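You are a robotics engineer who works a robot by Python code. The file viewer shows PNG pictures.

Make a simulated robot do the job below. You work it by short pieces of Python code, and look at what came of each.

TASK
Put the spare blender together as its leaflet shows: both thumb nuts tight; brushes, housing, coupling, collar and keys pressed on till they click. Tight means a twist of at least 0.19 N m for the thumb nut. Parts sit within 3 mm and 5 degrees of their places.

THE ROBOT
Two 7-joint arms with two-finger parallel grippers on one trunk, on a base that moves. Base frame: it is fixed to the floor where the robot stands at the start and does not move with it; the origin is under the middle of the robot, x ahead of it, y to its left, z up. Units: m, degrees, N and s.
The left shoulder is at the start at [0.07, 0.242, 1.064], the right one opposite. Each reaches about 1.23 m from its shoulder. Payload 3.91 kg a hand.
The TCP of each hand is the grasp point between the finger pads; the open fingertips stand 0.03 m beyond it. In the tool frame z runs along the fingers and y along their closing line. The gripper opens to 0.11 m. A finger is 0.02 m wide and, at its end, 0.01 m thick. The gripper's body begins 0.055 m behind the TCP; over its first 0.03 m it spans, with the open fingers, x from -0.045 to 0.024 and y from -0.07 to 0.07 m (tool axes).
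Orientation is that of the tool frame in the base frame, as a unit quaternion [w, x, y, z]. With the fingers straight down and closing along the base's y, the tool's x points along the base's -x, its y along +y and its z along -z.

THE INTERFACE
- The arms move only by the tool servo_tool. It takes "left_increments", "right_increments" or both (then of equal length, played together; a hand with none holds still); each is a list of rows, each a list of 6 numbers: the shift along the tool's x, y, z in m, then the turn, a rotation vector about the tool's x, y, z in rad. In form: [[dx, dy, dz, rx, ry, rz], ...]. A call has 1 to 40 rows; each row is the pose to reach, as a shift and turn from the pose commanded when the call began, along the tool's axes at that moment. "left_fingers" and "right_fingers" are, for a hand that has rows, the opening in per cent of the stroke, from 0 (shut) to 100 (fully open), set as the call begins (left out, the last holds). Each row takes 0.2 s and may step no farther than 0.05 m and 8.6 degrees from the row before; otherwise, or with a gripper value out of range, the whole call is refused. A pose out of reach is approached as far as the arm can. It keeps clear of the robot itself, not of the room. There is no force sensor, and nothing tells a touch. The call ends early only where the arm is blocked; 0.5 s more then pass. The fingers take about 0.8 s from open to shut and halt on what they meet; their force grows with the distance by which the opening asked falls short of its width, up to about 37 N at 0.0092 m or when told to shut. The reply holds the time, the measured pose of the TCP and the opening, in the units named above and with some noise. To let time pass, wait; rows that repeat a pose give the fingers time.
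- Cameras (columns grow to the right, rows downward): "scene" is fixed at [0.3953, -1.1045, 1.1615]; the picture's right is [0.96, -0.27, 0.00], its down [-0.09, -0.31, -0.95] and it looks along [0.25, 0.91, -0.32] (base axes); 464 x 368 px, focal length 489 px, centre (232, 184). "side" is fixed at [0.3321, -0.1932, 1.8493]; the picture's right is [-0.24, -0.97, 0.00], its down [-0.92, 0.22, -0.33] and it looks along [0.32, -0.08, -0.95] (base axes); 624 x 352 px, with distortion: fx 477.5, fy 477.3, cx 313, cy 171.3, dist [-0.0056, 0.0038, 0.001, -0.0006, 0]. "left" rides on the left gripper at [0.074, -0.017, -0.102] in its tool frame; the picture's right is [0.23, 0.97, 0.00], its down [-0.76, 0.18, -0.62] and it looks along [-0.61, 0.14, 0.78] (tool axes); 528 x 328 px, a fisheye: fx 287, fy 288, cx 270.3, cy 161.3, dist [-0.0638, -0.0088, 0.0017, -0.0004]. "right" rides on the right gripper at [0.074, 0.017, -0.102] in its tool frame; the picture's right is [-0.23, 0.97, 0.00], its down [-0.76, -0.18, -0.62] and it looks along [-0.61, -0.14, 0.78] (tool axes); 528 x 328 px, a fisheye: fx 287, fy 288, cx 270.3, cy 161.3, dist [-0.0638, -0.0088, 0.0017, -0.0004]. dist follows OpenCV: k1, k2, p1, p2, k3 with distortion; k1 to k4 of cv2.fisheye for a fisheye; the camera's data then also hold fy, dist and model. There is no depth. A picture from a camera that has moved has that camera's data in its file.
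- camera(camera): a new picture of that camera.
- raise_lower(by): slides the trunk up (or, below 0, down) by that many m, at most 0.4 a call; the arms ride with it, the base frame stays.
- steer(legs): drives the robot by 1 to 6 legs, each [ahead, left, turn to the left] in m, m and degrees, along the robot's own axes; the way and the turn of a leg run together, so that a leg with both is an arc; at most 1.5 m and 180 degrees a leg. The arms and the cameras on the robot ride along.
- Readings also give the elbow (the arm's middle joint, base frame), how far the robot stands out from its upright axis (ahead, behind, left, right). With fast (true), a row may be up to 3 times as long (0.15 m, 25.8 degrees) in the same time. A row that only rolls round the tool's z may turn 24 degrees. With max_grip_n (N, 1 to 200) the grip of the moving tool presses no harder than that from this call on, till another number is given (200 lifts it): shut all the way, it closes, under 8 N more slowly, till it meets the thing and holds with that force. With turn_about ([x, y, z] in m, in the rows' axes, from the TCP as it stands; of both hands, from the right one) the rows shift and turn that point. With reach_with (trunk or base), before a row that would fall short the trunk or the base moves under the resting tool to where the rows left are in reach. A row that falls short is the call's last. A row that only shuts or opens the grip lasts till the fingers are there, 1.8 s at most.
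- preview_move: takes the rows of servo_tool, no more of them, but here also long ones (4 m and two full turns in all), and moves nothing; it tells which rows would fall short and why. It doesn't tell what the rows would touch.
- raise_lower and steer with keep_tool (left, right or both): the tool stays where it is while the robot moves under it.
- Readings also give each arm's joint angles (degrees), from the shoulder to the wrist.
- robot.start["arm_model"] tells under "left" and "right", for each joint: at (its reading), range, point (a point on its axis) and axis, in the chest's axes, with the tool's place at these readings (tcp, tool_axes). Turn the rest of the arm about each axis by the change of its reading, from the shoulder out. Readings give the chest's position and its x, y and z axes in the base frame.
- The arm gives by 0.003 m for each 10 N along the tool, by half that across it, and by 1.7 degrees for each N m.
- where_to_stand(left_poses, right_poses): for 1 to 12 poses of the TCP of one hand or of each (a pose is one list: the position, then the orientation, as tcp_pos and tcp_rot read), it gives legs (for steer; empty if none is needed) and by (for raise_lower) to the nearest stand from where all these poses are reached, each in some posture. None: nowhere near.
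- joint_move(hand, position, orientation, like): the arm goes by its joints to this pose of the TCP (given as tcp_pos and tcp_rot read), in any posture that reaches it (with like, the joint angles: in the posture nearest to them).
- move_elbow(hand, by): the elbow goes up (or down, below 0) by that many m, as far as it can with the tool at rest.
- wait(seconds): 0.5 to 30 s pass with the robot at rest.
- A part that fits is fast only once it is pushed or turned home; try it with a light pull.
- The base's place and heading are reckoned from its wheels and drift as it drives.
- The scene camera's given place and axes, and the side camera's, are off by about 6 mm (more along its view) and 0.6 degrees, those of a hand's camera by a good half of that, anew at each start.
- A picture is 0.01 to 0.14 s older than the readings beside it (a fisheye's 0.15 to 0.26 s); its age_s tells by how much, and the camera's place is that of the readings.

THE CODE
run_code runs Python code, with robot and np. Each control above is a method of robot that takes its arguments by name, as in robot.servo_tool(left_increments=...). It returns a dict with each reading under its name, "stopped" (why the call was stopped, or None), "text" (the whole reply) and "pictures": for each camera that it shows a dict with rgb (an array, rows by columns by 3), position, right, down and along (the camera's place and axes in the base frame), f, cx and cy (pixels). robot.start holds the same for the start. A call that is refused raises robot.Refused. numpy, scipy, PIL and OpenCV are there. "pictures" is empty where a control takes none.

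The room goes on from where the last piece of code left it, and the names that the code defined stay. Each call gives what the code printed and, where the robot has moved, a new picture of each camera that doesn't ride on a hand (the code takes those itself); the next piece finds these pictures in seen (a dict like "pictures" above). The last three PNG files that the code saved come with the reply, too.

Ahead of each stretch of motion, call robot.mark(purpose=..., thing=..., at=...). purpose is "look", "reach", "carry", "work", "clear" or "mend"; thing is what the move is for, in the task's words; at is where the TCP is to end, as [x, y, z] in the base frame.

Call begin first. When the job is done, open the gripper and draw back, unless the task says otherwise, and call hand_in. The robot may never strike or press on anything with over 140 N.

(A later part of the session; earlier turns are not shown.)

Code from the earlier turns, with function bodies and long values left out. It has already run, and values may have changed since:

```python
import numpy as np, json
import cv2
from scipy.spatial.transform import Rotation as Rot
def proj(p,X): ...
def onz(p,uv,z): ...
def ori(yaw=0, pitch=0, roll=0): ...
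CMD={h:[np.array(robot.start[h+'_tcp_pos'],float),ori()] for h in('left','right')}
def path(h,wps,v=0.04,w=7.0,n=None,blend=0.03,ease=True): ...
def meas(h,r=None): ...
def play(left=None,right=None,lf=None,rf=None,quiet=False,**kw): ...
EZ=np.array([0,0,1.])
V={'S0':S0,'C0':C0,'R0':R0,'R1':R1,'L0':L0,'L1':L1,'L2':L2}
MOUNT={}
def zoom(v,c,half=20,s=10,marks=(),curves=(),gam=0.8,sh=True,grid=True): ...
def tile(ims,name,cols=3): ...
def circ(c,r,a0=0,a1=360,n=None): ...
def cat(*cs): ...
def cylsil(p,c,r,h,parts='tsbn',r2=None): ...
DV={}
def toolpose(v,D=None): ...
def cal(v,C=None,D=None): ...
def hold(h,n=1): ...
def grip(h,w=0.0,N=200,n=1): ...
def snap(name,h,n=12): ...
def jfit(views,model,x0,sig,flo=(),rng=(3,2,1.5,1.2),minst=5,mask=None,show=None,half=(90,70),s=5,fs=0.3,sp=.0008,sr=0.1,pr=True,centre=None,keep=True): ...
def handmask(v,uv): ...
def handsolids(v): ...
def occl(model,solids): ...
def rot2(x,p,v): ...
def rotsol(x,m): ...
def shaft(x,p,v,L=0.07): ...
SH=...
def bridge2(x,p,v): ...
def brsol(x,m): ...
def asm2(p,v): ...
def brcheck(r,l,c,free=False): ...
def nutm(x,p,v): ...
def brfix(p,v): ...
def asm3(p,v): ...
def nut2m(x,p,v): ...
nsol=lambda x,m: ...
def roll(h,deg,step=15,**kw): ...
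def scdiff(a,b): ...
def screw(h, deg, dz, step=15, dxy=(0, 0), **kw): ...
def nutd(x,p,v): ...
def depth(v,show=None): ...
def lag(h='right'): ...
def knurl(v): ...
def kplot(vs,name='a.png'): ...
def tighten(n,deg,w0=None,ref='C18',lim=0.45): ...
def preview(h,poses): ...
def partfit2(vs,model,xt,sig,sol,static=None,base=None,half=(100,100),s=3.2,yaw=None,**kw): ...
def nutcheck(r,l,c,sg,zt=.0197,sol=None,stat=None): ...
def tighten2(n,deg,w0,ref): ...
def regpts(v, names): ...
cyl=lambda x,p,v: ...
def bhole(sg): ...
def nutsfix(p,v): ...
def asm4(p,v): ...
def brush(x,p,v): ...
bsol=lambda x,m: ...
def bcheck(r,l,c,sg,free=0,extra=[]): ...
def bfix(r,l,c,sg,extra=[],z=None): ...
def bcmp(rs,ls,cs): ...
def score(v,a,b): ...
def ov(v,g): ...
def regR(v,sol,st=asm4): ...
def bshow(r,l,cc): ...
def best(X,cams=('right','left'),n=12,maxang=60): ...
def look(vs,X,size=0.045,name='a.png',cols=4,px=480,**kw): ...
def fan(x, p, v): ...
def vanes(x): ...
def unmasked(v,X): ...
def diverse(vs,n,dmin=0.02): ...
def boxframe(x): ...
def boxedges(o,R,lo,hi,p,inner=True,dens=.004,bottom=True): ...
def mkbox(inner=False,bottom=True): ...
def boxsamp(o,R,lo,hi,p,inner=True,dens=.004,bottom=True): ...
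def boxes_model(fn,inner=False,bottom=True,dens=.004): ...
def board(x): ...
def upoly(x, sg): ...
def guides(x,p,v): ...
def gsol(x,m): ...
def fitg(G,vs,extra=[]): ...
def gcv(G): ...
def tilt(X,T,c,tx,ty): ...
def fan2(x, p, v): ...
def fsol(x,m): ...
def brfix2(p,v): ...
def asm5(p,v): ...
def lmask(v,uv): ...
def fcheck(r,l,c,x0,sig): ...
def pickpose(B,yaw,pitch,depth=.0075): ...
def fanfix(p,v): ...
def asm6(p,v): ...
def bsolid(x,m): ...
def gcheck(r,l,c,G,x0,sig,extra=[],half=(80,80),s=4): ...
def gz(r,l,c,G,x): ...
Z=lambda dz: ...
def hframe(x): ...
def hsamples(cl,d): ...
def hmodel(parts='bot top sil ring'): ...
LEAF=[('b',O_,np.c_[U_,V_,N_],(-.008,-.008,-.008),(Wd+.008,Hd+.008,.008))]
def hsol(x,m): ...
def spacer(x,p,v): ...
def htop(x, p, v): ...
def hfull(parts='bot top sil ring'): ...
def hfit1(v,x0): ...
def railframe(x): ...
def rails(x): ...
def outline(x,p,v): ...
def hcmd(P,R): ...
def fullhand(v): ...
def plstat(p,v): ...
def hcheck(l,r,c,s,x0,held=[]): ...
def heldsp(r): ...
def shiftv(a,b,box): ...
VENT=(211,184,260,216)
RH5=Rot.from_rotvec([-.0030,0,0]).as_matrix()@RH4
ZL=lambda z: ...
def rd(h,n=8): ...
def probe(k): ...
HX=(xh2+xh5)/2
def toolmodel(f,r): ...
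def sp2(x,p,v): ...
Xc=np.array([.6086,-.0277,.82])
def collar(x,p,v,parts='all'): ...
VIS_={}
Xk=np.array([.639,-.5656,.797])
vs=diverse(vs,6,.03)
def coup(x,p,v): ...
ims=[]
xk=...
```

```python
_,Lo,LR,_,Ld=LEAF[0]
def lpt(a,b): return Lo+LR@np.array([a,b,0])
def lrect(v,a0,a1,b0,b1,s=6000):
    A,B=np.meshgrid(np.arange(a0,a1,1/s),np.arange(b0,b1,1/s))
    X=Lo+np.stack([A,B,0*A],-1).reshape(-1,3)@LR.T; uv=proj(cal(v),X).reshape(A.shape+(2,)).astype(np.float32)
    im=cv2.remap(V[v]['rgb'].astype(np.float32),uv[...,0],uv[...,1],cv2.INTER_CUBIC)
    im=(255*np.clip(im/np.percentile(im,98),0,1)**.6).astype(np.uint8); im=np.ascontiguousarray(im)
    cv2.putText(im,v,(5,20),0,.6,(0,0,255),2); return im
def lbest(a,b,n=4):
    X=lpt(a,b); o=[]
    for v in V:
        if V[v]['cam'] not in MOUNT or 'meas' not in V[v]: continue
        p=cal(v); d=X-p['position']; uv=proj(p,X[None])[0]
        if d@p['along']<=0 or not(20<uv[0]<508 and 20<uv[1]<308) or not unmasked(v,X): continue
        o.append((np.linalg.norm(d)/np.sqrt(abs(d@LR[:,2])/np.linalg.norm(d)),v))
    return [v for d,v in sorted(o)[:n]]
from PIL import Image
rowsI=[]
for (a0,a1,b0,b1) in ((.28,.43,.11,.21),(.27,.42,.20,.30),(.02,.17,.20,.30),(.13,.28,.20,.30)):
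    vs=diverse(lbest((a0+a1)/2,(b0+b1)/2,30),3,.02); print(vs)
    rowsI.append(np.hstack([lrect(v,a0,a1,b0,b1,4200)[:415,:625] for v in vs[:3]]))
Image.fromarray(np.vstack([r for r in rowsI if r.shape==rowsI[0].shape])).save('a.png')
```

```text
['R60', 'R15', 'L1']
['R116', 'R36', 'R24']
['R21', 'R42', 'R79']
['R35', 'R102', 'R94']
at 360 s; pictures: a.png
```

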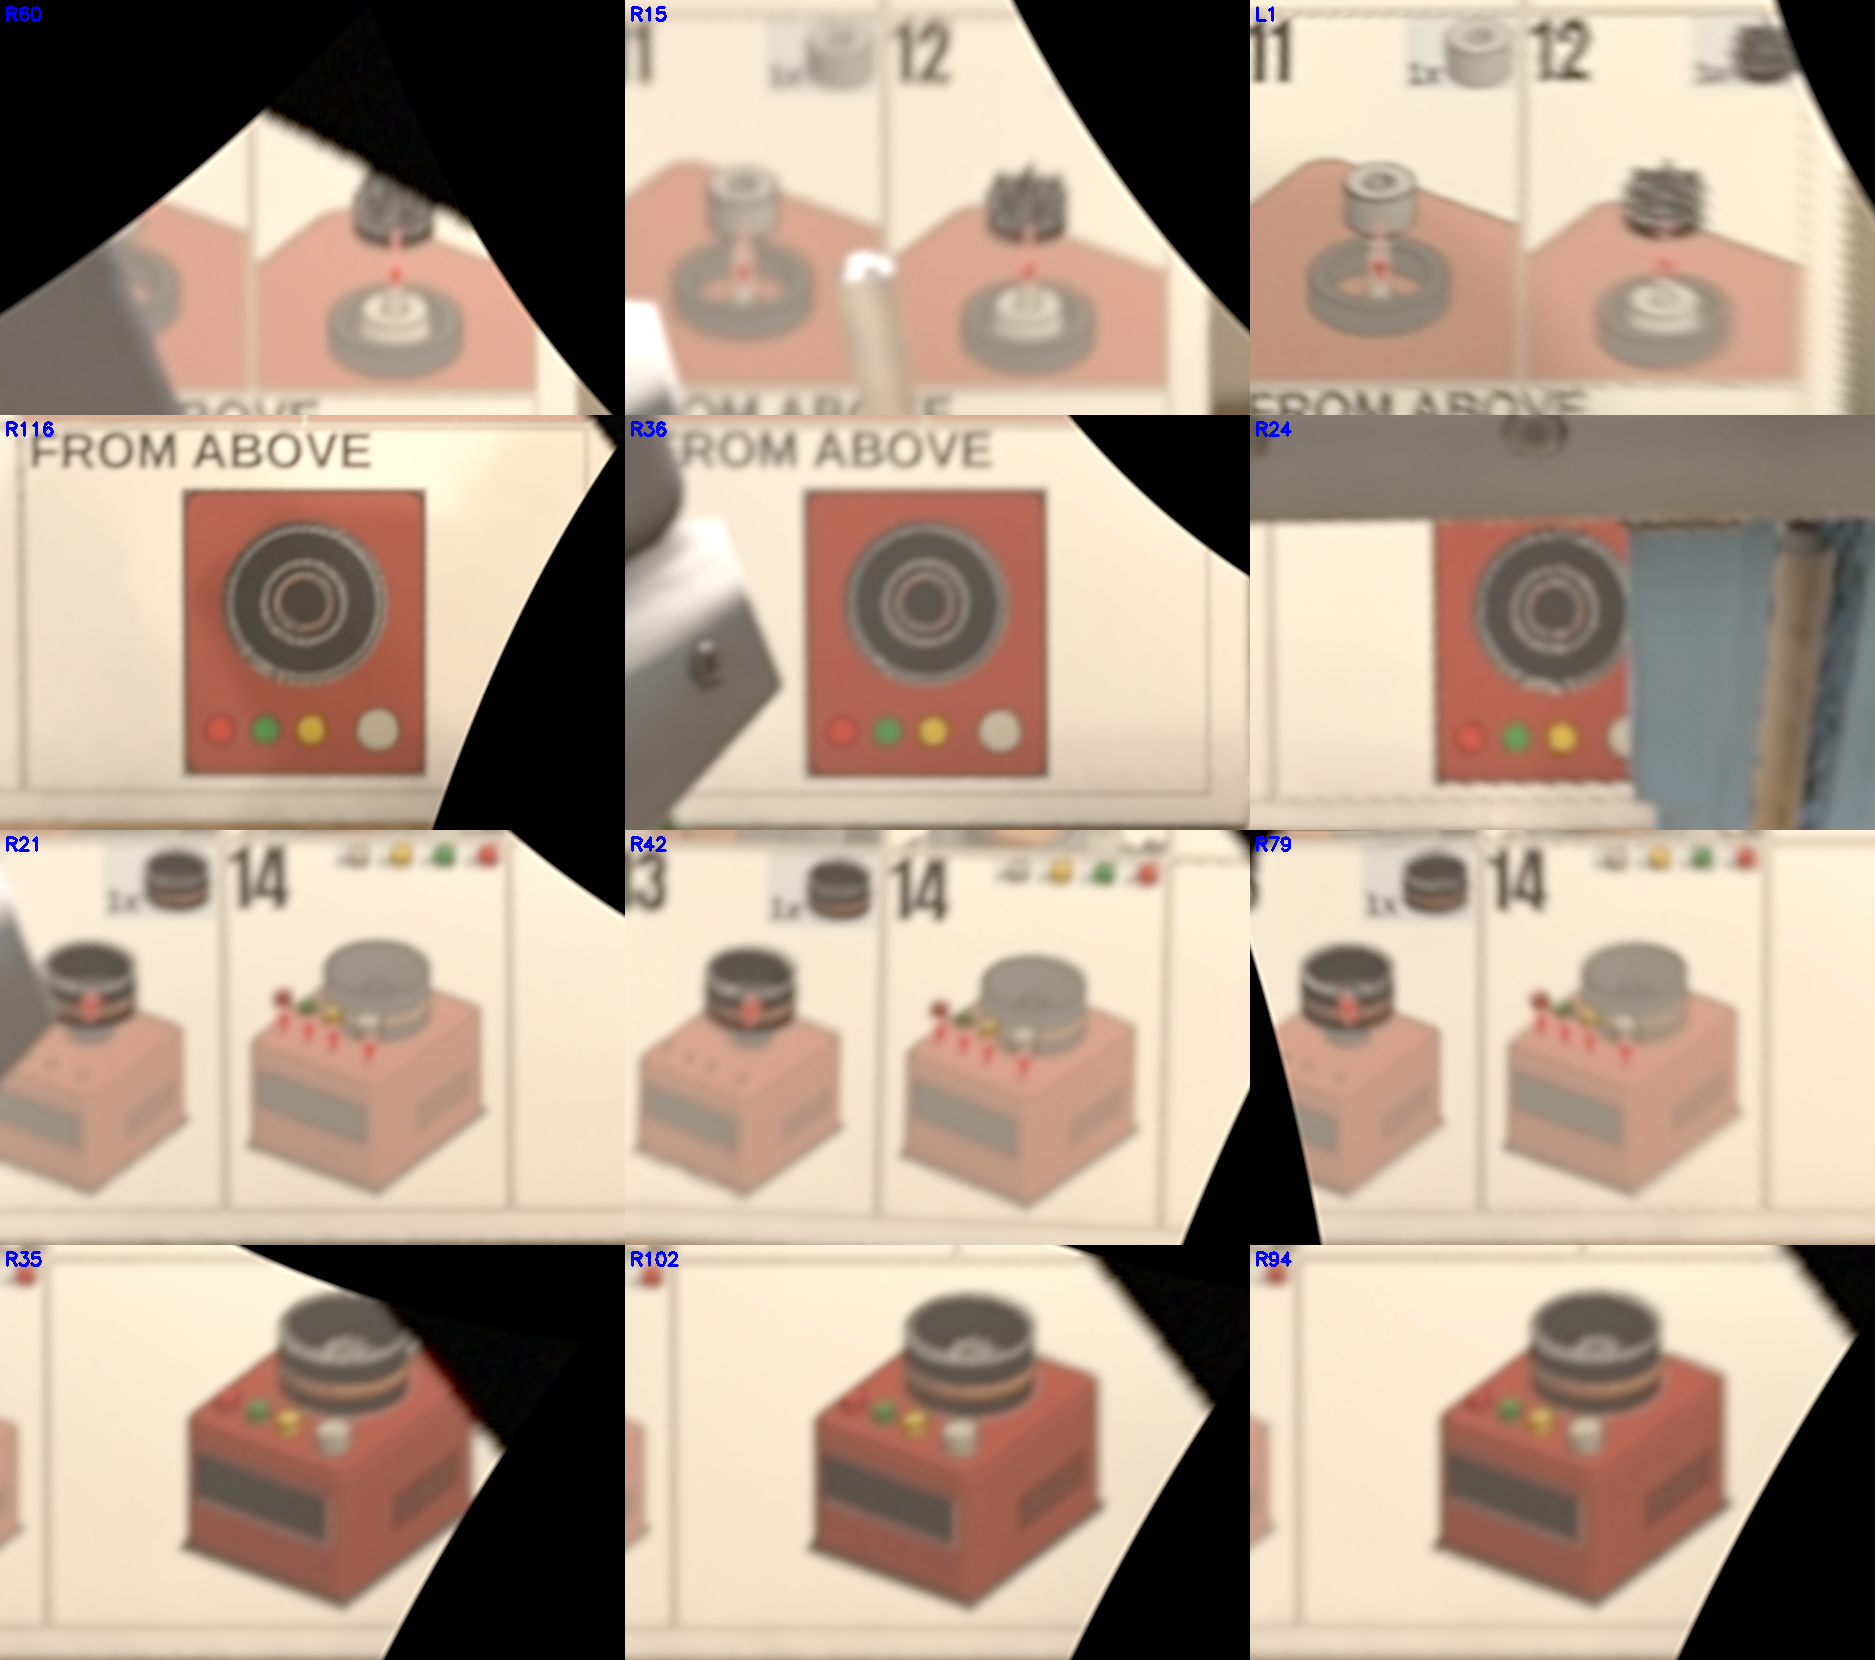

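```python
RS_=ori(58,0); TCR=np.array([.0007,-.0013,-.0015])
hov=np.array([.6229+.0004,-.1897+.0007,.9834])-TCR
LOB=(np.array([.608,-.033,.962]),ori(-77,33))
pl0=[ZL(z) for z in(.938,.942,.9435,.944)]
sv=[CMD['left'][0].copy(),CMD['left'][1].copy()]
CMD['left']=list(pl0[-1]); pl=pl0+path('left',[(np.array([.6234,-.1884,1.0]),RH5),(np.array([.614,-.10,.992]),ori(-77,16)),LOB],v=.04,w=7,blend=.02); CMD['left']=sv
pr=path('right',[(np.array([.535,-.345,.998]),ori(58,11)),(hov+[-.012,-.02,.013],RS_),(hov,RS_)],v=.03,w=6,blend=.03)
pr=hold('right',6)+pr
print(len(pl),len(pr))
for a,b in zip(pl+[pl[-1]]*10,pr): print(a[0].round(3),b[0].round(3),round(np.linalg.norm(a[0]-b[0]),3))
print(preview('left',pl)); print(preview('right',pr))
```

```text
12 17
[ 0.623 -0.188  0.938] [ 0.518 -0.378  0.915] 0.218
[ 0.623 -0.188  0.942] [ 0.518 -0.378  0.915] 0.219
[ 0.623 -0.188  0.944] [ 0.518 -0.378  0.915] 0.219
[ 0.623 -0.188  0.944] [ 0.518 -0.378  0.915] 0.219
[ 0.623 -0.188  0.962] [ 0.518 -0.378  0.915] 0.222
[ 0.623 -0.184  0.994] [ 0.518 -0.378  0.915] 0.234
[ 0.62  -0.153  0.997] [ 0.521 -0.373  0.928] 0.251
[ 0.616 -0.117  0.994] [ 0.526 -0.362  0.954] 0.264
[ 0.613 -0.087  0.986] [ 0.532 -0.352  0.979] 0.277
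[ 0.61  -0.061  0.974] [ 0.54  -0.335  0.995] 0.284
[ 0.609 -0.042  0.966] [ 0.553 -0.312  0.998] 0.278
[ 0.608 -0.033  0.962] [ 0.567 -0.287  0.998] 0.26
[ 0.608 -0.033  0.962] [ 0.581 -0.262  0.998] 0.233
[ 0.608 -0.033  0.962] [ 0.595 -0.237  0.998] 0.207
[ 0.608 -0.033  0.962] [ 0.608 -0.212  0.997] 0.182
[ 0.608 -0.033  0.962] [ 0.618 -0.195  0.99 ] 0.165
[ 0.608 -0.033  0.962] [ 0.623 -0.188  0.985] 0.157
every row is in reach
True
right hand would fall short: row 14, 15, 16, 17 (row 14: the arm would meet the other arm; short by 0.026 m and 2.0 degrees; the last pose is in reach with the trunk moved by -0.25 m; with reach_with the robot looks for a place from which the rows are in reach)
False
at 360 s; pictures: scene, side
```

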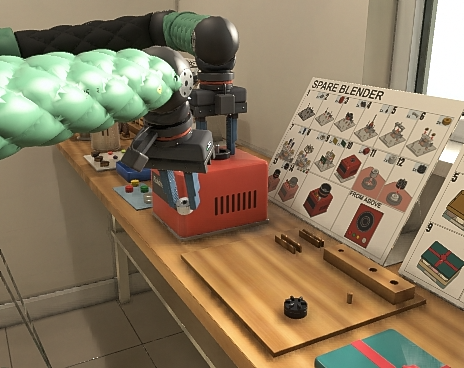

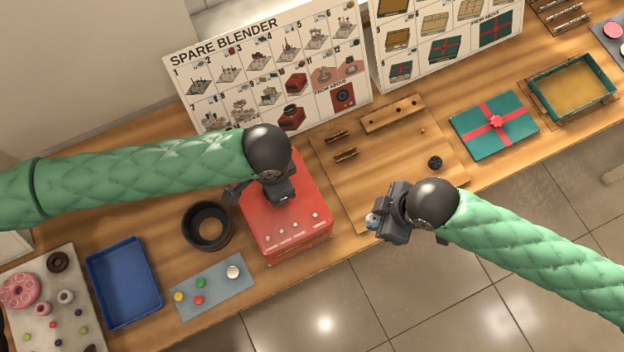

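```python
robot.mark(purpose='clear',thing='housing',at=LOB[0].tolist())
play(left=pl[:6],lf=0.11,max_grip_n=200)
snap('C92','scene'); print(shiftv('C91','C92',VENT))
robot.mark(purpose='carry',thing='spacer',at=hov.tolist())
play(left=pl[6:],right=pr[6:]+[pr[-1]])
snap('C93','scene'); snap('L107','left'); snap('R133','right'); snap('S14','side'); print(shiftv('C91','C93',VENT))
tile([zoom('L107',(264,164),(264,164),1.8),zoom('R133',(264,164),(264,164),1.8)],'a.png',2)
```

```text
left t=361.6 pos [ 0.6222 -0.1839  0.9917] err mm [-0.7 -0.  -2.4] ypr [-76.93   0.66   0.09] rerr [-0.17  0.09 -0.13] w 0.1101 q [101.6, 12.5, -88.6, 104.3, 101.3, -90.1, 15.2] 
[-0.0038 -0.0182]
left t=364.5 pos [ 0.6063 -0.0312  0.9612] err mm [-1.7  1.8 -0.8] ypr [-76.93  32.94   0.2 ] rerr [ 0.1  -0.15  0.18] w 0.1101 q [89.4, 40.0, -81.7, 126.5, 87.8, -64.1, 10.9] 
right t=364.5 pos [ 0.6239 -0.1874  0.9835] err mm [ 1.3  0.3 -1.4] ypr [58.    0.16  0.04] rerr [ 0.16 -0.04 -0.  ] w 0.0247 q [-42.3, 137.4, 46.9, 123.7, 115.2, -67.3, 5.1] 
L107 cam-tcp [ 0.6076 -0.032   0.9603] [-76.82  33.12   0.19] read [ 0.6063 -0.0312  0.9612] [-76.93  32.94   0.2 ]
R133 cam-tcp [ 0.6212 -0.1884  0.9835] [57.96  0.15 -0.11] read [ 0.6239 -0.1874  0.9835] [58.    0.16  0.04]
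[ 0.0015 -0.0193]
at 365 s; pictures: scene, side, a.png
```

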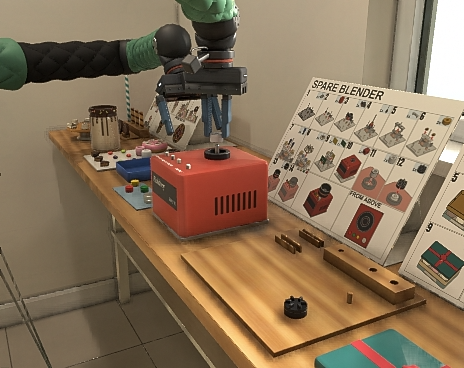

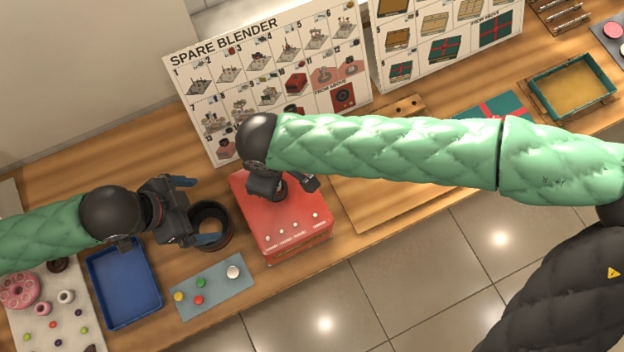

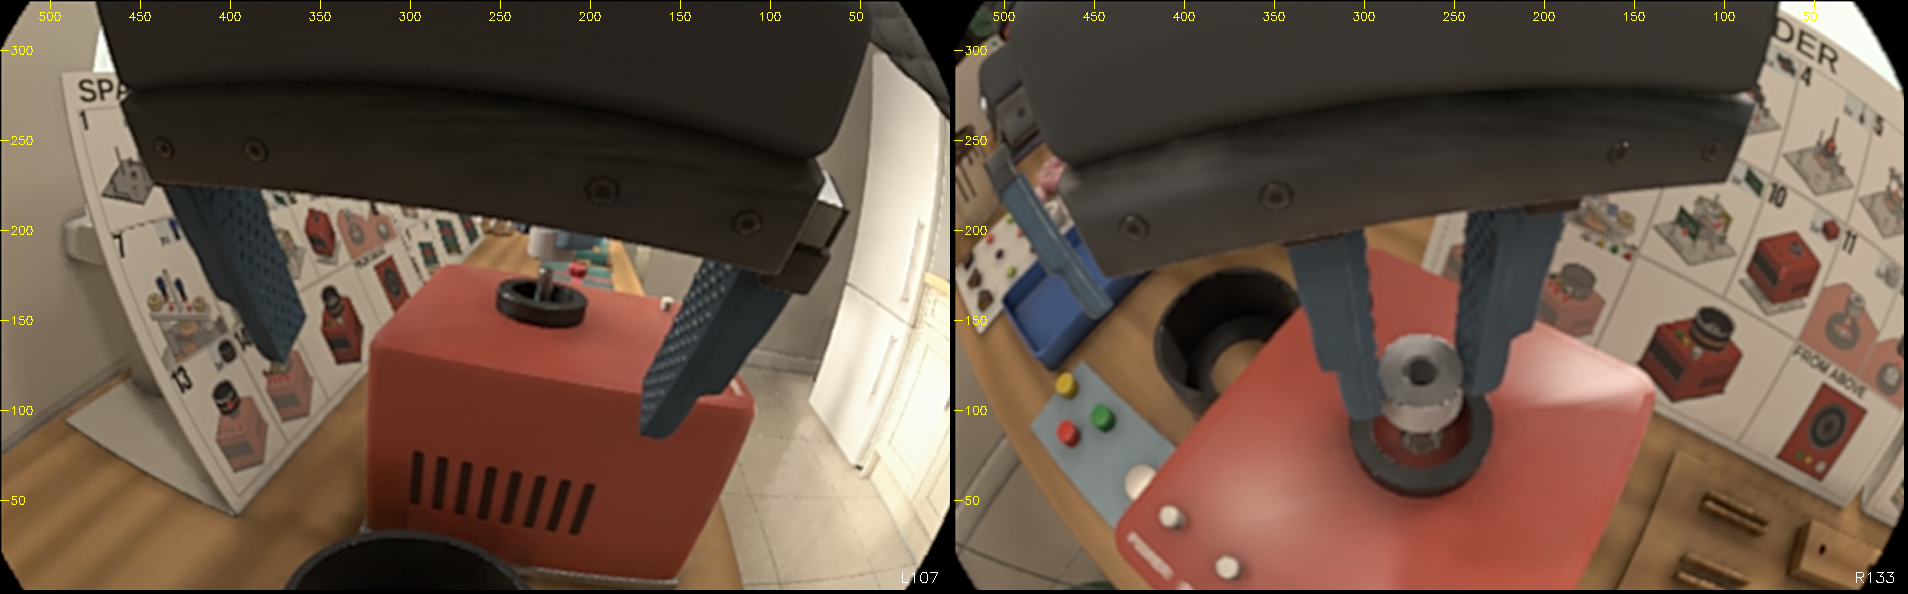

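```python
def hstat(p,v): return cat(hfull()(HX,p,v),shaft(SH,p,v,.022))
HB=hsol(HX,-.001)+LEAF
def spsol(x,m): return [('c',np.array(x[:3])+[0,0,m],x[3]+m,x[4]+2*m)]
```

```text
at 365 s; pictures: none, as the robot has not moved
```

```python
def heldfit(vs,f,xt,sig,H,sol,static=hstat,base=None,target=None,half=(45,40),s=7,extra=[],rng=(3,2,1.5,1.2),minst=4,name='a.png',cdz=0):
    """xt: tool coords of the part's top centre, shape..., tilts; H: index of height"""
    r=vs[0]; base=HB if base is None else base; flo=[v for v in vs if V[v]['cam'] in MOUNT]
    for v in flo: DV.pop(v,None)
    def world(x):
        t,R=toolpose(r); y=np.array(x[:-2],float); y[:3]=t+R@np.array(x[:3]); return y
    hs=sum([handsolids(v) for v in flo],[])+extra
    m2=occl(lambda x,p,v:static(p,v),sol(world(xt),.003)+hs+base)
    jfit(flo,m2,[0.],[1.],flo=flo,mask=handmask,minst=4,pr=False,rng=(5,4,3,2))
    hs=sum([handsolids(v) for v in flo],[])+extra; w0=world(xt)
    m1=occl(toolmodel(f,r),sol(w0,-.001)+hs+base); m2=occl(lambda x,p,v:static(p,v),sol(w0,.0015)+hs+base); ims=[]
    x=jfit(vs,lambda x,p,v:cat(m1(x,p,v),m2(x,p,v)),xt,sig,flo=flo,mask=handmask,minst=minst,rng=rng)
    t,R=toolpose(r); Rw=R@np.diag([-1,1,-1.])@Rot.from_rotvec([x[-2],x[-1],0]).as_matrix(); o=t+R@x[:3]; b=o-Rw[:,2]*x[H]
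    print('top',o,'bottom',b,'axis deg',np.degrees(Rw[:2,2]).round(2))
    if target is not None: print('bottom - target mm',((b-target)*1e3).round(2))
    for v in vs:
        p=cal(v); k=np.linalg.norm(p['position']-b)/p['f']/.00055; k=np.clip(k,1,3)
        ims.append(zoom(v,proj(p,(b-[0,0,cdz])[None])[0],(int(half[0]/k),int(half[1]/k)),s*k,curves=[proj(p,m1(x,p,v)[0]),proj(p,m2(x,p,v)[0])]))
    tile(ims,name,3); return x,o,b
xs_,o,b=heldfit(['R133','L107','C93'],sp2,[.0008,0,.0245,.0129,.015,.0044,0,0],[.002,.002,.002,.0001,.0003,.0005,.01,.01],4,spsol,target=SH[:3])
```

```text
fit [0.00109, -0.0001, 0.02417, 0.01303, 0.01512, 0.00512, -0.00447, 0.00557] sd [0.2, 0.15, 0.3, 0.07, 0.22, 0.13, 8.84, 8.26] [('R133', 165, 0.17), ('L107', 206, 0.27), ('C93', 359, 0.23)]
   R133 tcp [ 0.6227 -0.1885  0.9836] [57.78  0.04  0.05] sd [0.14 0.14 0.16] -cam [ 1.5 -0.2  0.1] -read [-1.2 -1.1  0.1] -cmd [ 0.1 -0.8 -1.3]
   L107 tcp [ 0.6062 -0.0309  0.9612] [-77.08  33.13   0.38] sd [0.26 0.23 0.23] -cam [-1.4  1.2  0.9] -read [-0.1  0.3 -0. ] -cmd [-1.8  2.1 -0.8]
top [ 0.6222 -0.1895  0.9595] bottom [ 0.6222 -0.1896  0.9443] axis deg [-0.03  0.35]
bottom - target mm [-0.68  0.19  7.41]
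at 365 s; pictures: a.png
```

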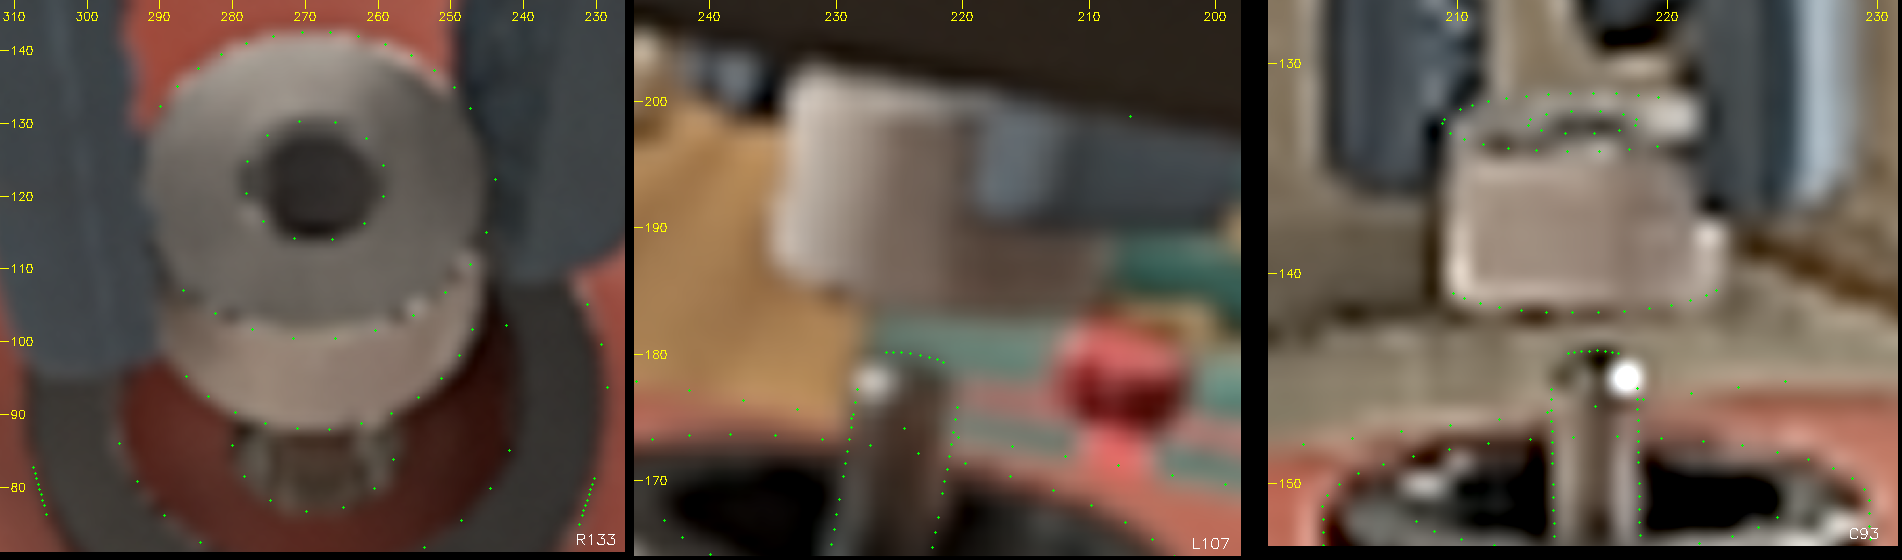

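```python
h0=CMD['right'][0]+[.0007,-.0002,0]
ZR=lambda dz:(h0+[0,0,dz],RS_)
robot.mark(purpose='carry',thing='spacer',at=ZR(-.029)[0].tolist())
play(right=[ZR(d) for d in(-.002,-.005,-.008,-.011,-.0135)])
e=meas('right')[0][2]-CMD['right'][0][2]
if e<0.0006:
    play(right=[ZR(d) for d in(-.018,-.023,-.027,-.0288,-.0288)])
snap('C94','scene'); snap('L108','left'); snap('R134','right')
tile([zoom('R134',(268,115),(60,50),5),zoom('L108',(225,170),(36,30),8.3),zoom('C94',(216,148),(24,20),12.5)],'a.png',3)
```

```text
right t=365.9 pos [ 0.6252 -0.1877  0.9703] err mm [ 1.9  0.2 -1.1] ypr [57.9   0.06  0.1 ] rerr [ 0.1   0.06 -0.1 ] w 0.0247 q [-43.2, 137.6, 46.2, 123.8, 114.1, -66.2, 5.5] 
right t=366.9 pos [ 0.6247 -0.1889  0.9545] err mm [ 1.4 -1.  -1.6] ypr [57.9   0.16  0.04] rerr [ 0.16 -0.04 -0.1 ] w 0.0247 q [-44.1, 138.0, 45.4, 124.2, 112.8, -64.9, 6.1] 
L108 cam-tcp [ 0.6077 -0.0323  0.96  ] [-76.82  33.11   0.17] read [ 0.6064 -0.0315  0.961 ] [-76.93  32.94   0.2 ]
R134 cam-tcp [ 0.6241 -0.189   0.9558] [57.91  0.11  0.05] read [ 0.6247 -0.1889  0.9545] [57.9   0.16  0.04]
at 367 s; pictures: scene, side, a.png
```

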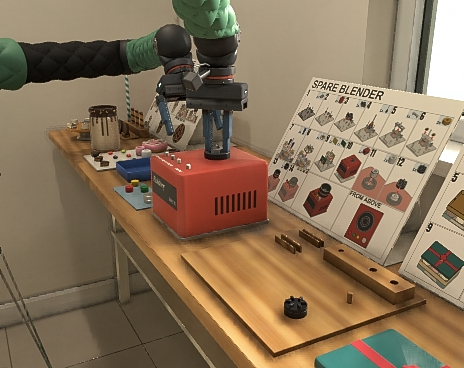

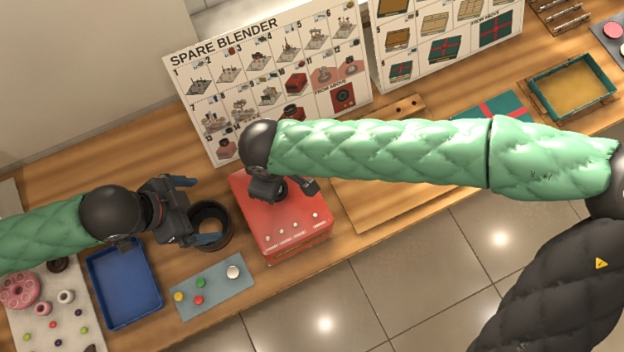

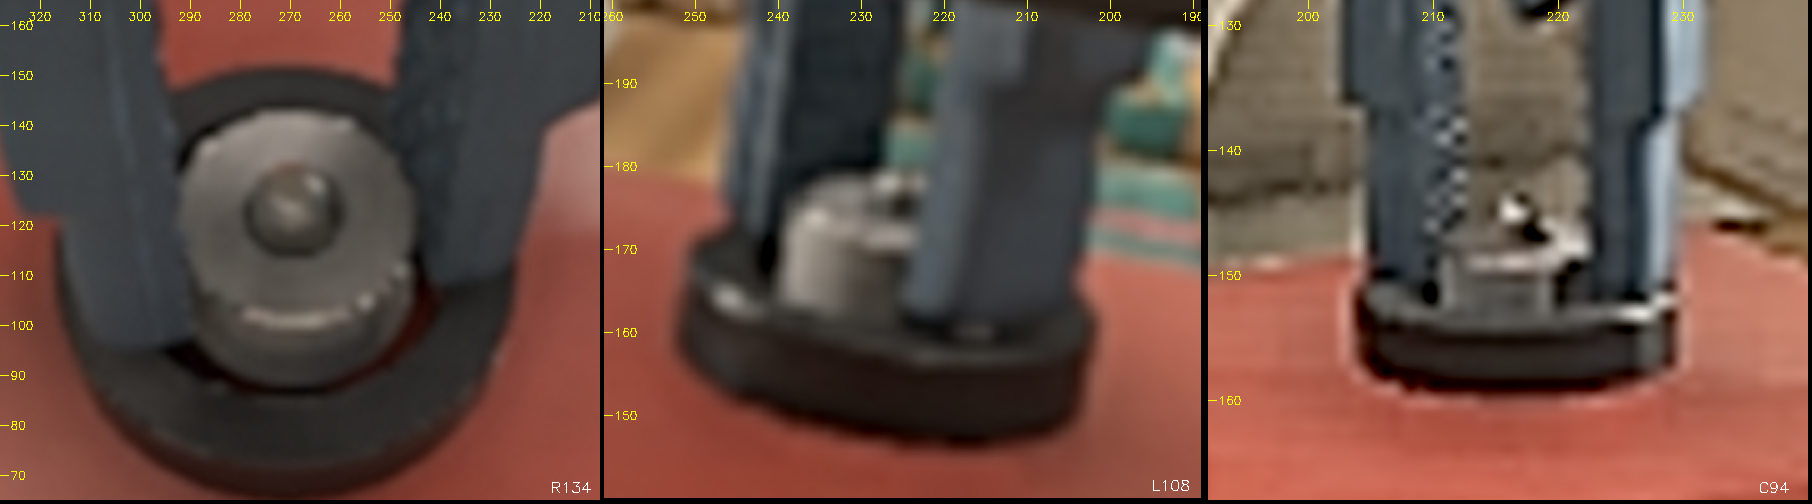

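```python
p=cal('R122'); pts=[(113,77),(101,80),(89,66),(93,51),(107,45),(117,60)]
P=np.array([onz(p,np.array(u,float),.805) for u in pts]); c=P.mean(0); print(c)
a=np.degrees(np.arctan2(P[:,1]-c[1],P[:,0]-c[0])); print(a.round(1),(a%60).round(1))
th=np.degrees(np.angle(np.exp(1j*np.radians(a*6)).mean()))/6; print(th)
# turn needed on the way: 43-th (mod 60)
d=(43-th+30)%60-30; print('pick yaw',58-d)
RK=ori(58-d,0); kp=np.array([.6386,-.5659,.8227])-TCR
pr=hold('right',3)+path('right',[(h0+[0,0,.012],RS_),(np.array([.632,-.33,.99]),RS_),(kp+[0,.015,.085],RK),(kp+[0,0,.03],RK)],v=.045,w=7,blend=.035)
for a in pr: print(a[0].round(3))
preview('right',pr+[(kp,RK)])
```

```text
[ 0.6382 -0.5657  0.805 ]
[  90.4   39.6  -28.8  -85.6 -145.2  153.8] [30.4 39.6 31.2 34.4 34.8 33.8]
-25.978109272298127
pick yaw 49.02189072770187
[ 0.623 -0.188  0.956]
[ 0.623 -0.188  0.956]
[ 0.623 -0.188  0.956]
[ 0.623 -0.188  0.977]
[ 0.625 -0.208  0.996]
[ 0.627 -0.249  0.994]
[ 0.63  -0.29   0.992]
[ 0.632 -0.33   0.987]
[ 0.633 -0.369  0.976]
[ 0.634 -0.407  0.962]
[ 0.635 -0.446  0.947]
[ 0.636 -0.484  0.933]
[ 0.637 -0.523  0.919]
[ 0.638 -0.552  0.896]
[ 0.638 -0.561  0.868]
[ 0.638 -0.565  0.854]
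every row is in reach
at 367 s; pictures: scene, side
```

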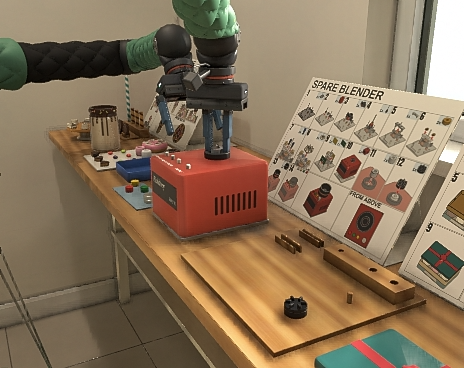

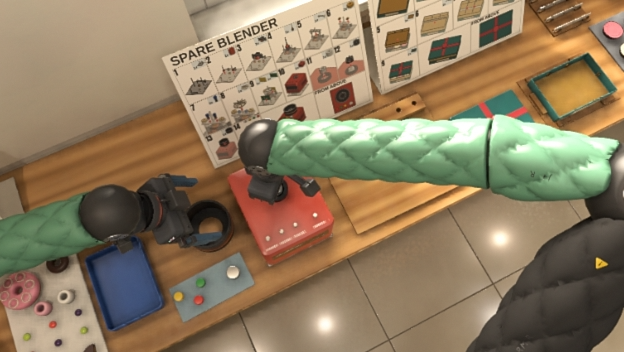

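```python
robot.mark(purpose='clear',thing='spacer',at=(h0+[0,0,.012]).tolist())
pr=hold('right',3)+path('right',[(h0+[0,0,.012],RS_),(np.array([.632,-.33,.99]),RS_),(kp+[0,.012,.085],RK),(kp+[0,0,.04],RK),(kp,RK)],v=.045,w=7,blend=.035)
play(right=pr[:3],rf=.052,max_grip_n=200)
robot.mark(purpose='reach',thing='coupling',at=kp.tolist())
play(right=pr[3:]+[pr[-1]])
snap('C95','scene'); snap('L109','left'); snap('R135','right')
pc=cal('R135'); pl_=cal('L109')
tile([zoom('R135',(268,115),(60,50),5,curves=[proj(pc,coup(xk,pc,0)[0])]),zoom('L109',(225,170),(36,30),8.3,curves=[proj(pl_,sp2([.6229,-.1897,.9267,.0129,.015,.0046],pl_,0)[0])]),zoom('C95',(296,300),(36,30),8.3)],'a.png',3)
```

```text
right t=367.9 pos [ 0.6234 -0.1878  0.9554] err mm [ 0.1  0.1 -0.7] ypr [57.9   0.16  0.04] rerr [ 0.16 -0.04 -0.1 ] w 0.0518 q [-44.1, 137.9, 45.4, 124.3, 112.8, -64.8, 6.1] 
right t=370.9 pos [ 0.6368 -0.5666  0.8225] err mm [-1.1 -2.  -1.7] ypr [48.93 -0.09 -0.21] rerr [-0.21 -0.1  -0.1 ] w 0.0518 q [-40.7, 104.2, 27.9, 111.8, 94.6, -73.1, -19.6] 
L109 cam-tcp [ 0.6069 -0.0326  0.9606] [-76.91  33.03   0.14] read [ 0.6085 -0.0327  0.9608] [-76.93  32.94   0.2 ]
R135 cam-tcp [ 0.6377 -0.5641  0.8224] [48.82 -0.02 -0.18] read [ 0.6368 -0.5666  0.8225] [48.93 -0.09 -0.21]
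at 371 s; pictures: scene, side, a.png
```

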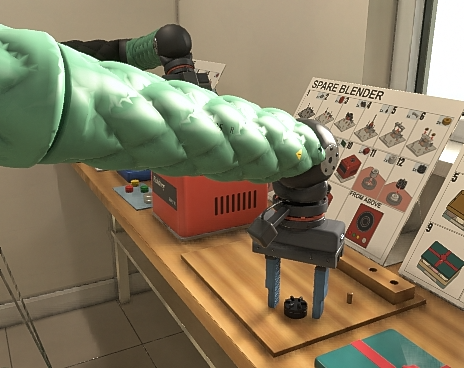

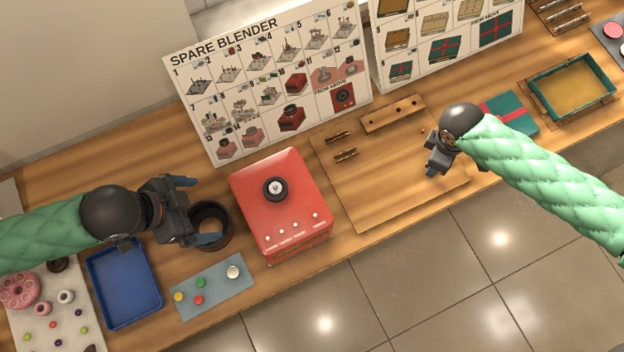

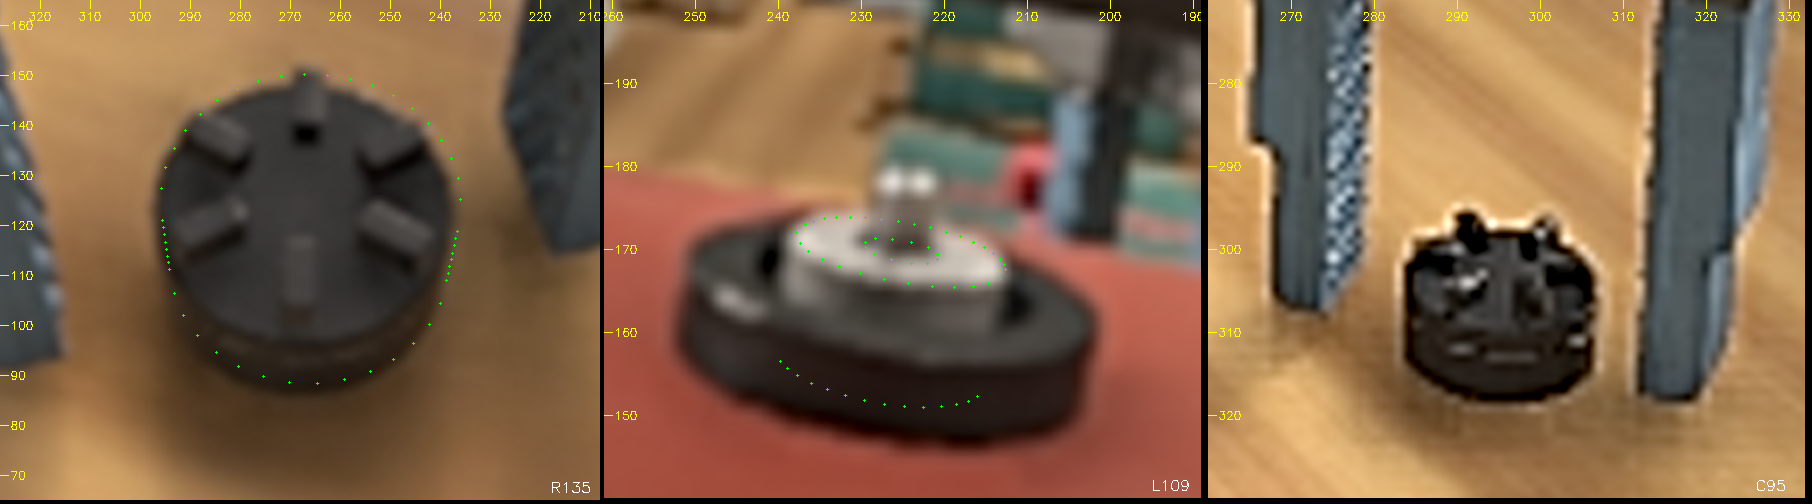

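```python
DV.pop('R135',None)
def cp2(x,p,v):
    c=np.array(x[:3]); return cat(cylsil(p,c,x[3],x[4],'sbtn'))
x=jfit(['R135','C95'],coup,xk,[.002,.002,.0004,.0005,.0005],flo=['R135'],mask=handmask,rng=(4,3,2,1.5),minst=6)
t,R=toolpose('R135'); kt=R.T@(x[:3]-t); print('in tool',kt); xk2=x.copy()
if abs(kt[1])<.002 and abs(kt[0])<.003:
    grip('right',0.0,200)
    snap('R136','right'); snap('C96','scene')
    tile([zoom('R136',(268,115),(60,50),6),zoom('C96',(296,300),(36,30),10)],'a.png',3)
```

```text
fit [0.63765, -0.56596, 0.80118, 0.01562, 0.01337] sd [0.27, 0.53, 0.34, 0.09, 0.28] [('R135', 47, 0.09), ('C95', 48, 0.1)]
   R135 tcp [ 0.6382 -0.5643  0.8232] [48.87 -0.05 -0.2 ] sd [0.33 0.47 0.58] -cam [ 0.4 -0.1  0.8] -read [1.4 2.3 0.7] -cmd [ 0.3  0.3 -1. ]
in tool [ 0.0016 -0.0006  0.0221]
right t=372.0 pos [ 0.6383 -0.5651  0.8218] err mm [ 0.4 -0.5 -2.4] ypr [48.93 -0.05 -0.1 ] rerr [-0.1  -0.05 -0.1 ] w 0.0307 q [-40.8, 104.4, 27.9, 111.6, 94.8, -73.1, -19.7] 
R136 cam-tcp [ 0.6374 -0.5649  0.8234] [48.84 -0.02 -0.14] read [ 0.6383 -0.5651  0.8218] [48.93 -0.05 -0.1 ]
at 372 s; pictures: scene, side
```

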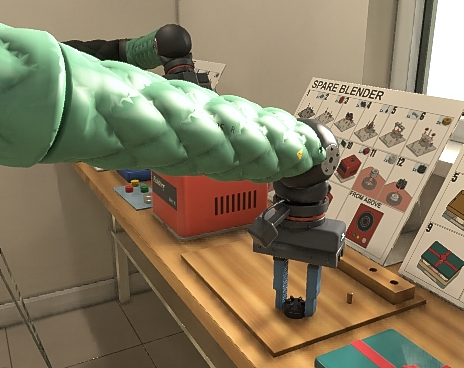

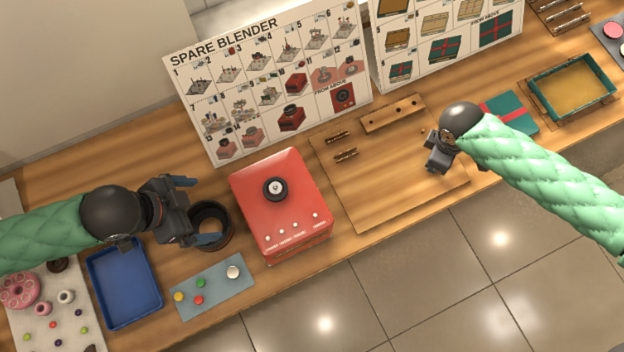

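```python
hov=np.array([.6236,-.1875,.9787])
robot.mark(purpose='carry',thing='coupling',at=hov.tolist())
pr=path('right',[(kp+[0,0,.07],RK),(np.array([.632,-.37,.99]),RS_),(hov+[0,-.025,.014],RS_),(hov,RS_)],v=.04,w=7,blend=.035)
play(right=pr+[pr[-1]])
snap('C97','scene'); snap('L110','left'); snap('R137','right')
def cpsol(x,m): return [('c',np.array(x[:3])+[0,0,m],x[3]+m,x[4]+2*m)]
SPW=np.array([.6229,-.1897,.9268,.0129,.015,.0046])
def hstat2(p,v): return cat(hfull()(HX,p,v),shaft(SH,p,v,.009))
_hs=handsolids
def handsolids(v):
    s=_hs(v); s[0]=('b',s[0][1],s[0][2],(-.047,-.075,-.2),(.0245,.075,-.0545)); return s
xk_,o,b=heldfit(['R137','L110','C97'],coup,[.0016,0,.0221,.0156,.0133,0,0],[.002,.002,.0015,.0001,.0003,.01,.01],4,cpsol,static=hstat2,base=HB+cpsol(SPW,-.0005),target=SH[:3])
```

```text
right t=375.4 pos [ 0.624  -0.1879  0.9763] err mm [ 0.4 -0.4 -2.4] ypr [58.15  0.1  -0.06] rerr [ 0.06 -0.1   0.15] w 0.0307 q [-42.9, 137.6, 46.6, 123.7, 114.6, -66.7, 5.1] 
L110 cam-tcp [ 0.6069 -0.0325  0.9606] [-76.91  33.05   0.16] read [ 0.6084 -0.0325  0.9608] [-76.93  32.94   0.2 ]
R137 cam-tcp [ 0.6241 -0.1875  0.9774] [58.03  0.08  0.07] read [ 0.624  -0.1879  0.9763] [58.15  0.1  -0.06]
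fit [0.00131, -6e-05, 0.02141, 0.01562, 0.01346, 0.00243, -0.00206] sd [0.15, 0.17, 0.26, 0.07, 0.23, 8.66, 8.65] [('R137', 142, 0.15), ('L110', 205, 0.24), ('C97', 333, 0.24)]
   R137 tcp [ 0.6247 -0.1878  0.9768] [57.94 -0.01  0.05] sd [0.12 0.13 0.15] -cam [ 0.6 -0.3 -0.6] -read [0.7 0.1 0.5] -cmd [ 1.1 -0.3 -1.9]
   L110 tcp [ 0.6068 -0.0312  0.9608] [-77.12  33.04   0.38] sd [0.26 0.22 0.23] -cam [-0.1  1.2  0.2] -read [-1.6  1.3 -0. ] -cmd [-1.2  1.8 -1.2]
top [ 0.624  -0.189   0.9553] bottom [ 0.624  -0.1889  0.9419] axis deg [ 0.11 -0.19]
bottom - target mm [1.11 0.86 4.97]
at 375 s; pictures: scene, side, a.png
```

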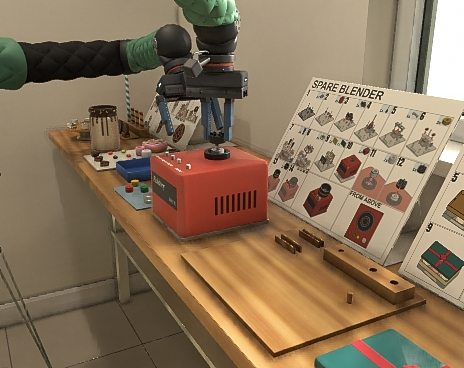

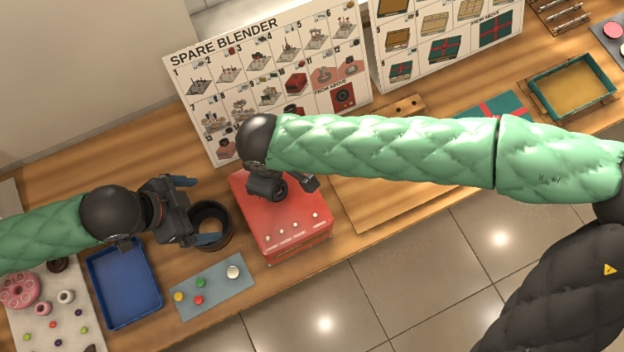

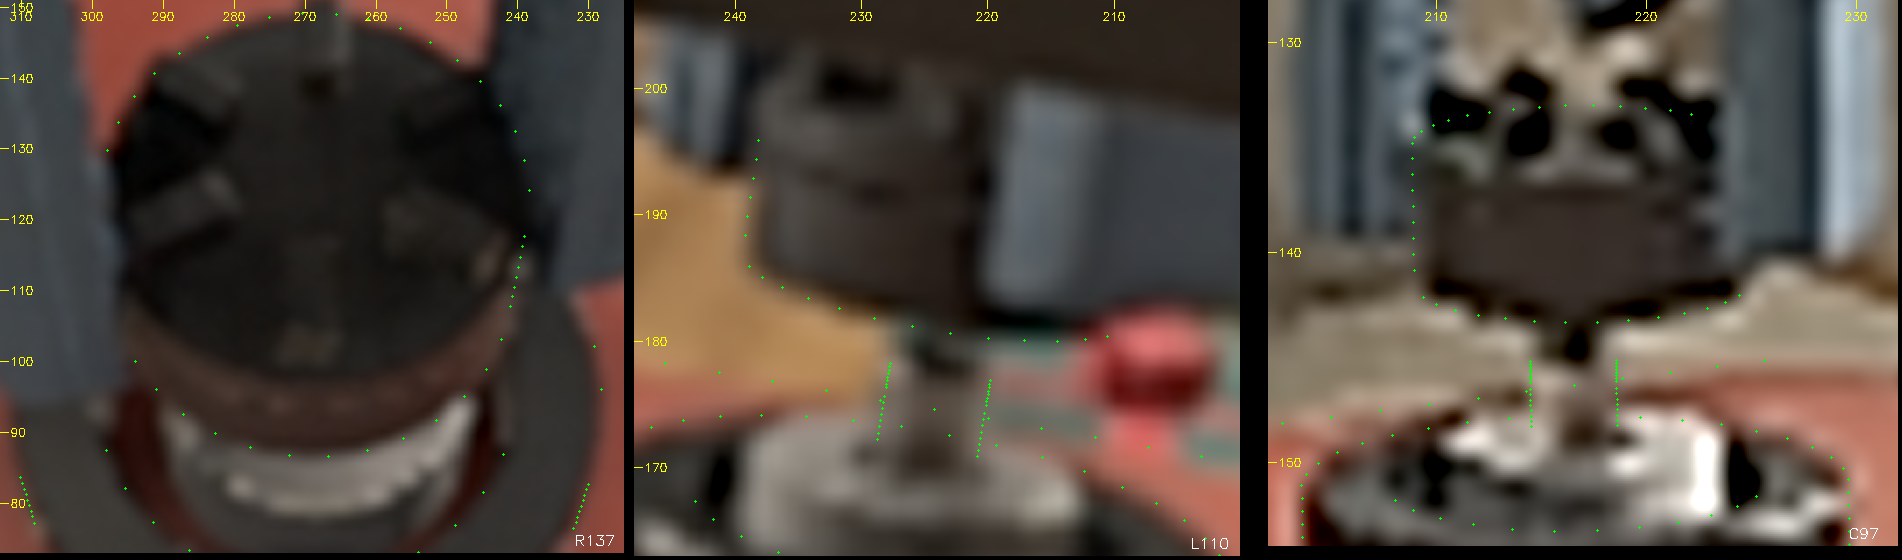

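```python
h0=CMD['right'][0]+[-.0010,-.0007,0]
ZR=lambda dz:(h0+[0,0,dz],RS_)
robot.mark(purpose='carry',thing='coupling',at=ZR(-.015)[0].tolist())
play(right=[ZR(d) for d in(-.0015,-.004,-.007,-.010,-.012)])
e=meas('right')[0][2]-CMD['right'][0][2]
snap('C98','scene'); snap('L111','left'); snap('R138','right')
FB=(204,120,230,140)
if e<0.0003:
    robot.mark(purpose='work',thing='coupling',at=ZR(-.015)[0].tolist())
    for k,d in enumerate((-.0145,-.016,-.0175,-.023)):
        play(right=[ZR(d)] if k<3 else [ZR(-.020),ZR(d),ZR(d)]); snap('Cq%d'%k,'scene'); print(shiftv('C98','Cq%d'%k,FB)*2)
    snap('L112','left'); snap('R139','right')
    tile([zoom('R139',(268,115),(60,50),5),zoom('L112',(225,170),(36,30),8.3),zoom('Cq3',(216,148),(24,20),12.5)],'a.png',3)
```

```text
right t=376.7 pos [ 0.6238 -0.1881  0.9674] err mm [1.2 0.1 0.7] ypr [58.05 -0.    0.  ] rerr [0.   0.   0.05] w 0.0307 q [-43.4, 137.8, 46.0, 124.0, 113.7, -65.8, 5.6] 
L111 cam-tcp [ 0.607  -0.0323  0.9604] [-76.91  33.07   0.15] read [ 0.6085 -0.0323  0.9607] [-76.93  32.94   0.2 ]
R138 cam-tcp [ 0.6236 -0.1886  0.9692] [58.06  0.18 -0.14] read [ 0.6238 -0.1881  0.9674] [58.05 -0.    0.  ]
at 377 s; pictures: scene, side
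```

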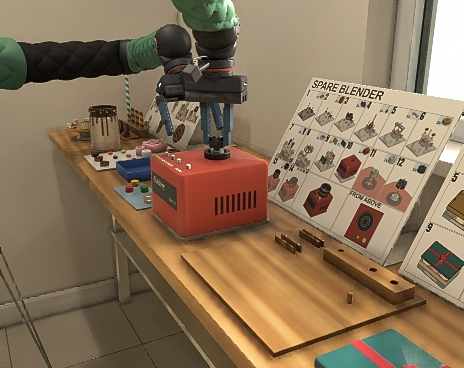

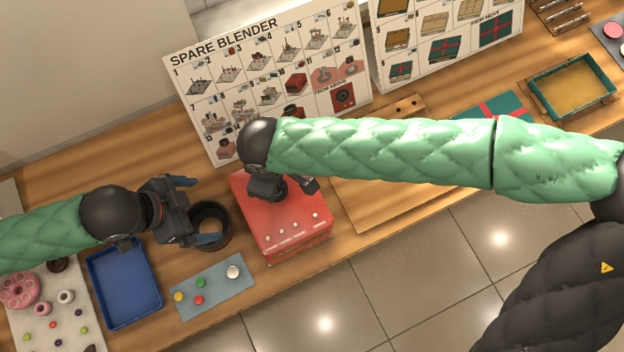

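```python
xk3,o,b=heldfit(['R138','L111','C98'],coup,xk_,[.001,.001,.001,.0001,.0003,.01,.01],4,cpsol,static=hstat2,base=HB+cpsol(SPW,-.0005),target=SH[:3])
tile([zoom('L109',(225,175),(30,26),10),zoom('L110',(225,175),(30,26),10),zoom('L111',(225,175),(30,26),10)],'b.png',3)
```

```text
fit [0.0013, -3e-05, 0.02129, 0.01561, 0.01348, 0.00202, -0.00345] sd [0.16, 0.17, 0.26, 0.07, 0.23, 9.21, 9.01] [('R138', 131, 0.18), ('L111', 184, 0.22), ('C98', 300, 0.23)]
   R138 tcp [ 0.6237 -0.1886  0.9683] [57.94 -0.01 -0.01] sd [0.12 0.12 0.14] -cam [ 0.2 -0.  -0.9] -read [-0.1 -0.5  0.9] -cmd [ 1.1 -0.4  1.6]
   L111 tcp [ 0.6067 -0.0313  0.961 ] [-77.09  33.05   0.32] sd [0.26 0.23 0.23] -cam [-0.2  1.   0.6] -read [-1.8  1.   0.3] -cmd [-1.3  1.7 -1. ]
top [ 0.6231 -0.1897  0.947 ] bottom [ 0.6231 -0.1896  0.9335] axis deg [-0.01 -0.21]
bottom - target mm [ 0.21  0.14 -3.4 ]
at 377 s; pictures: a.png, b.png
```

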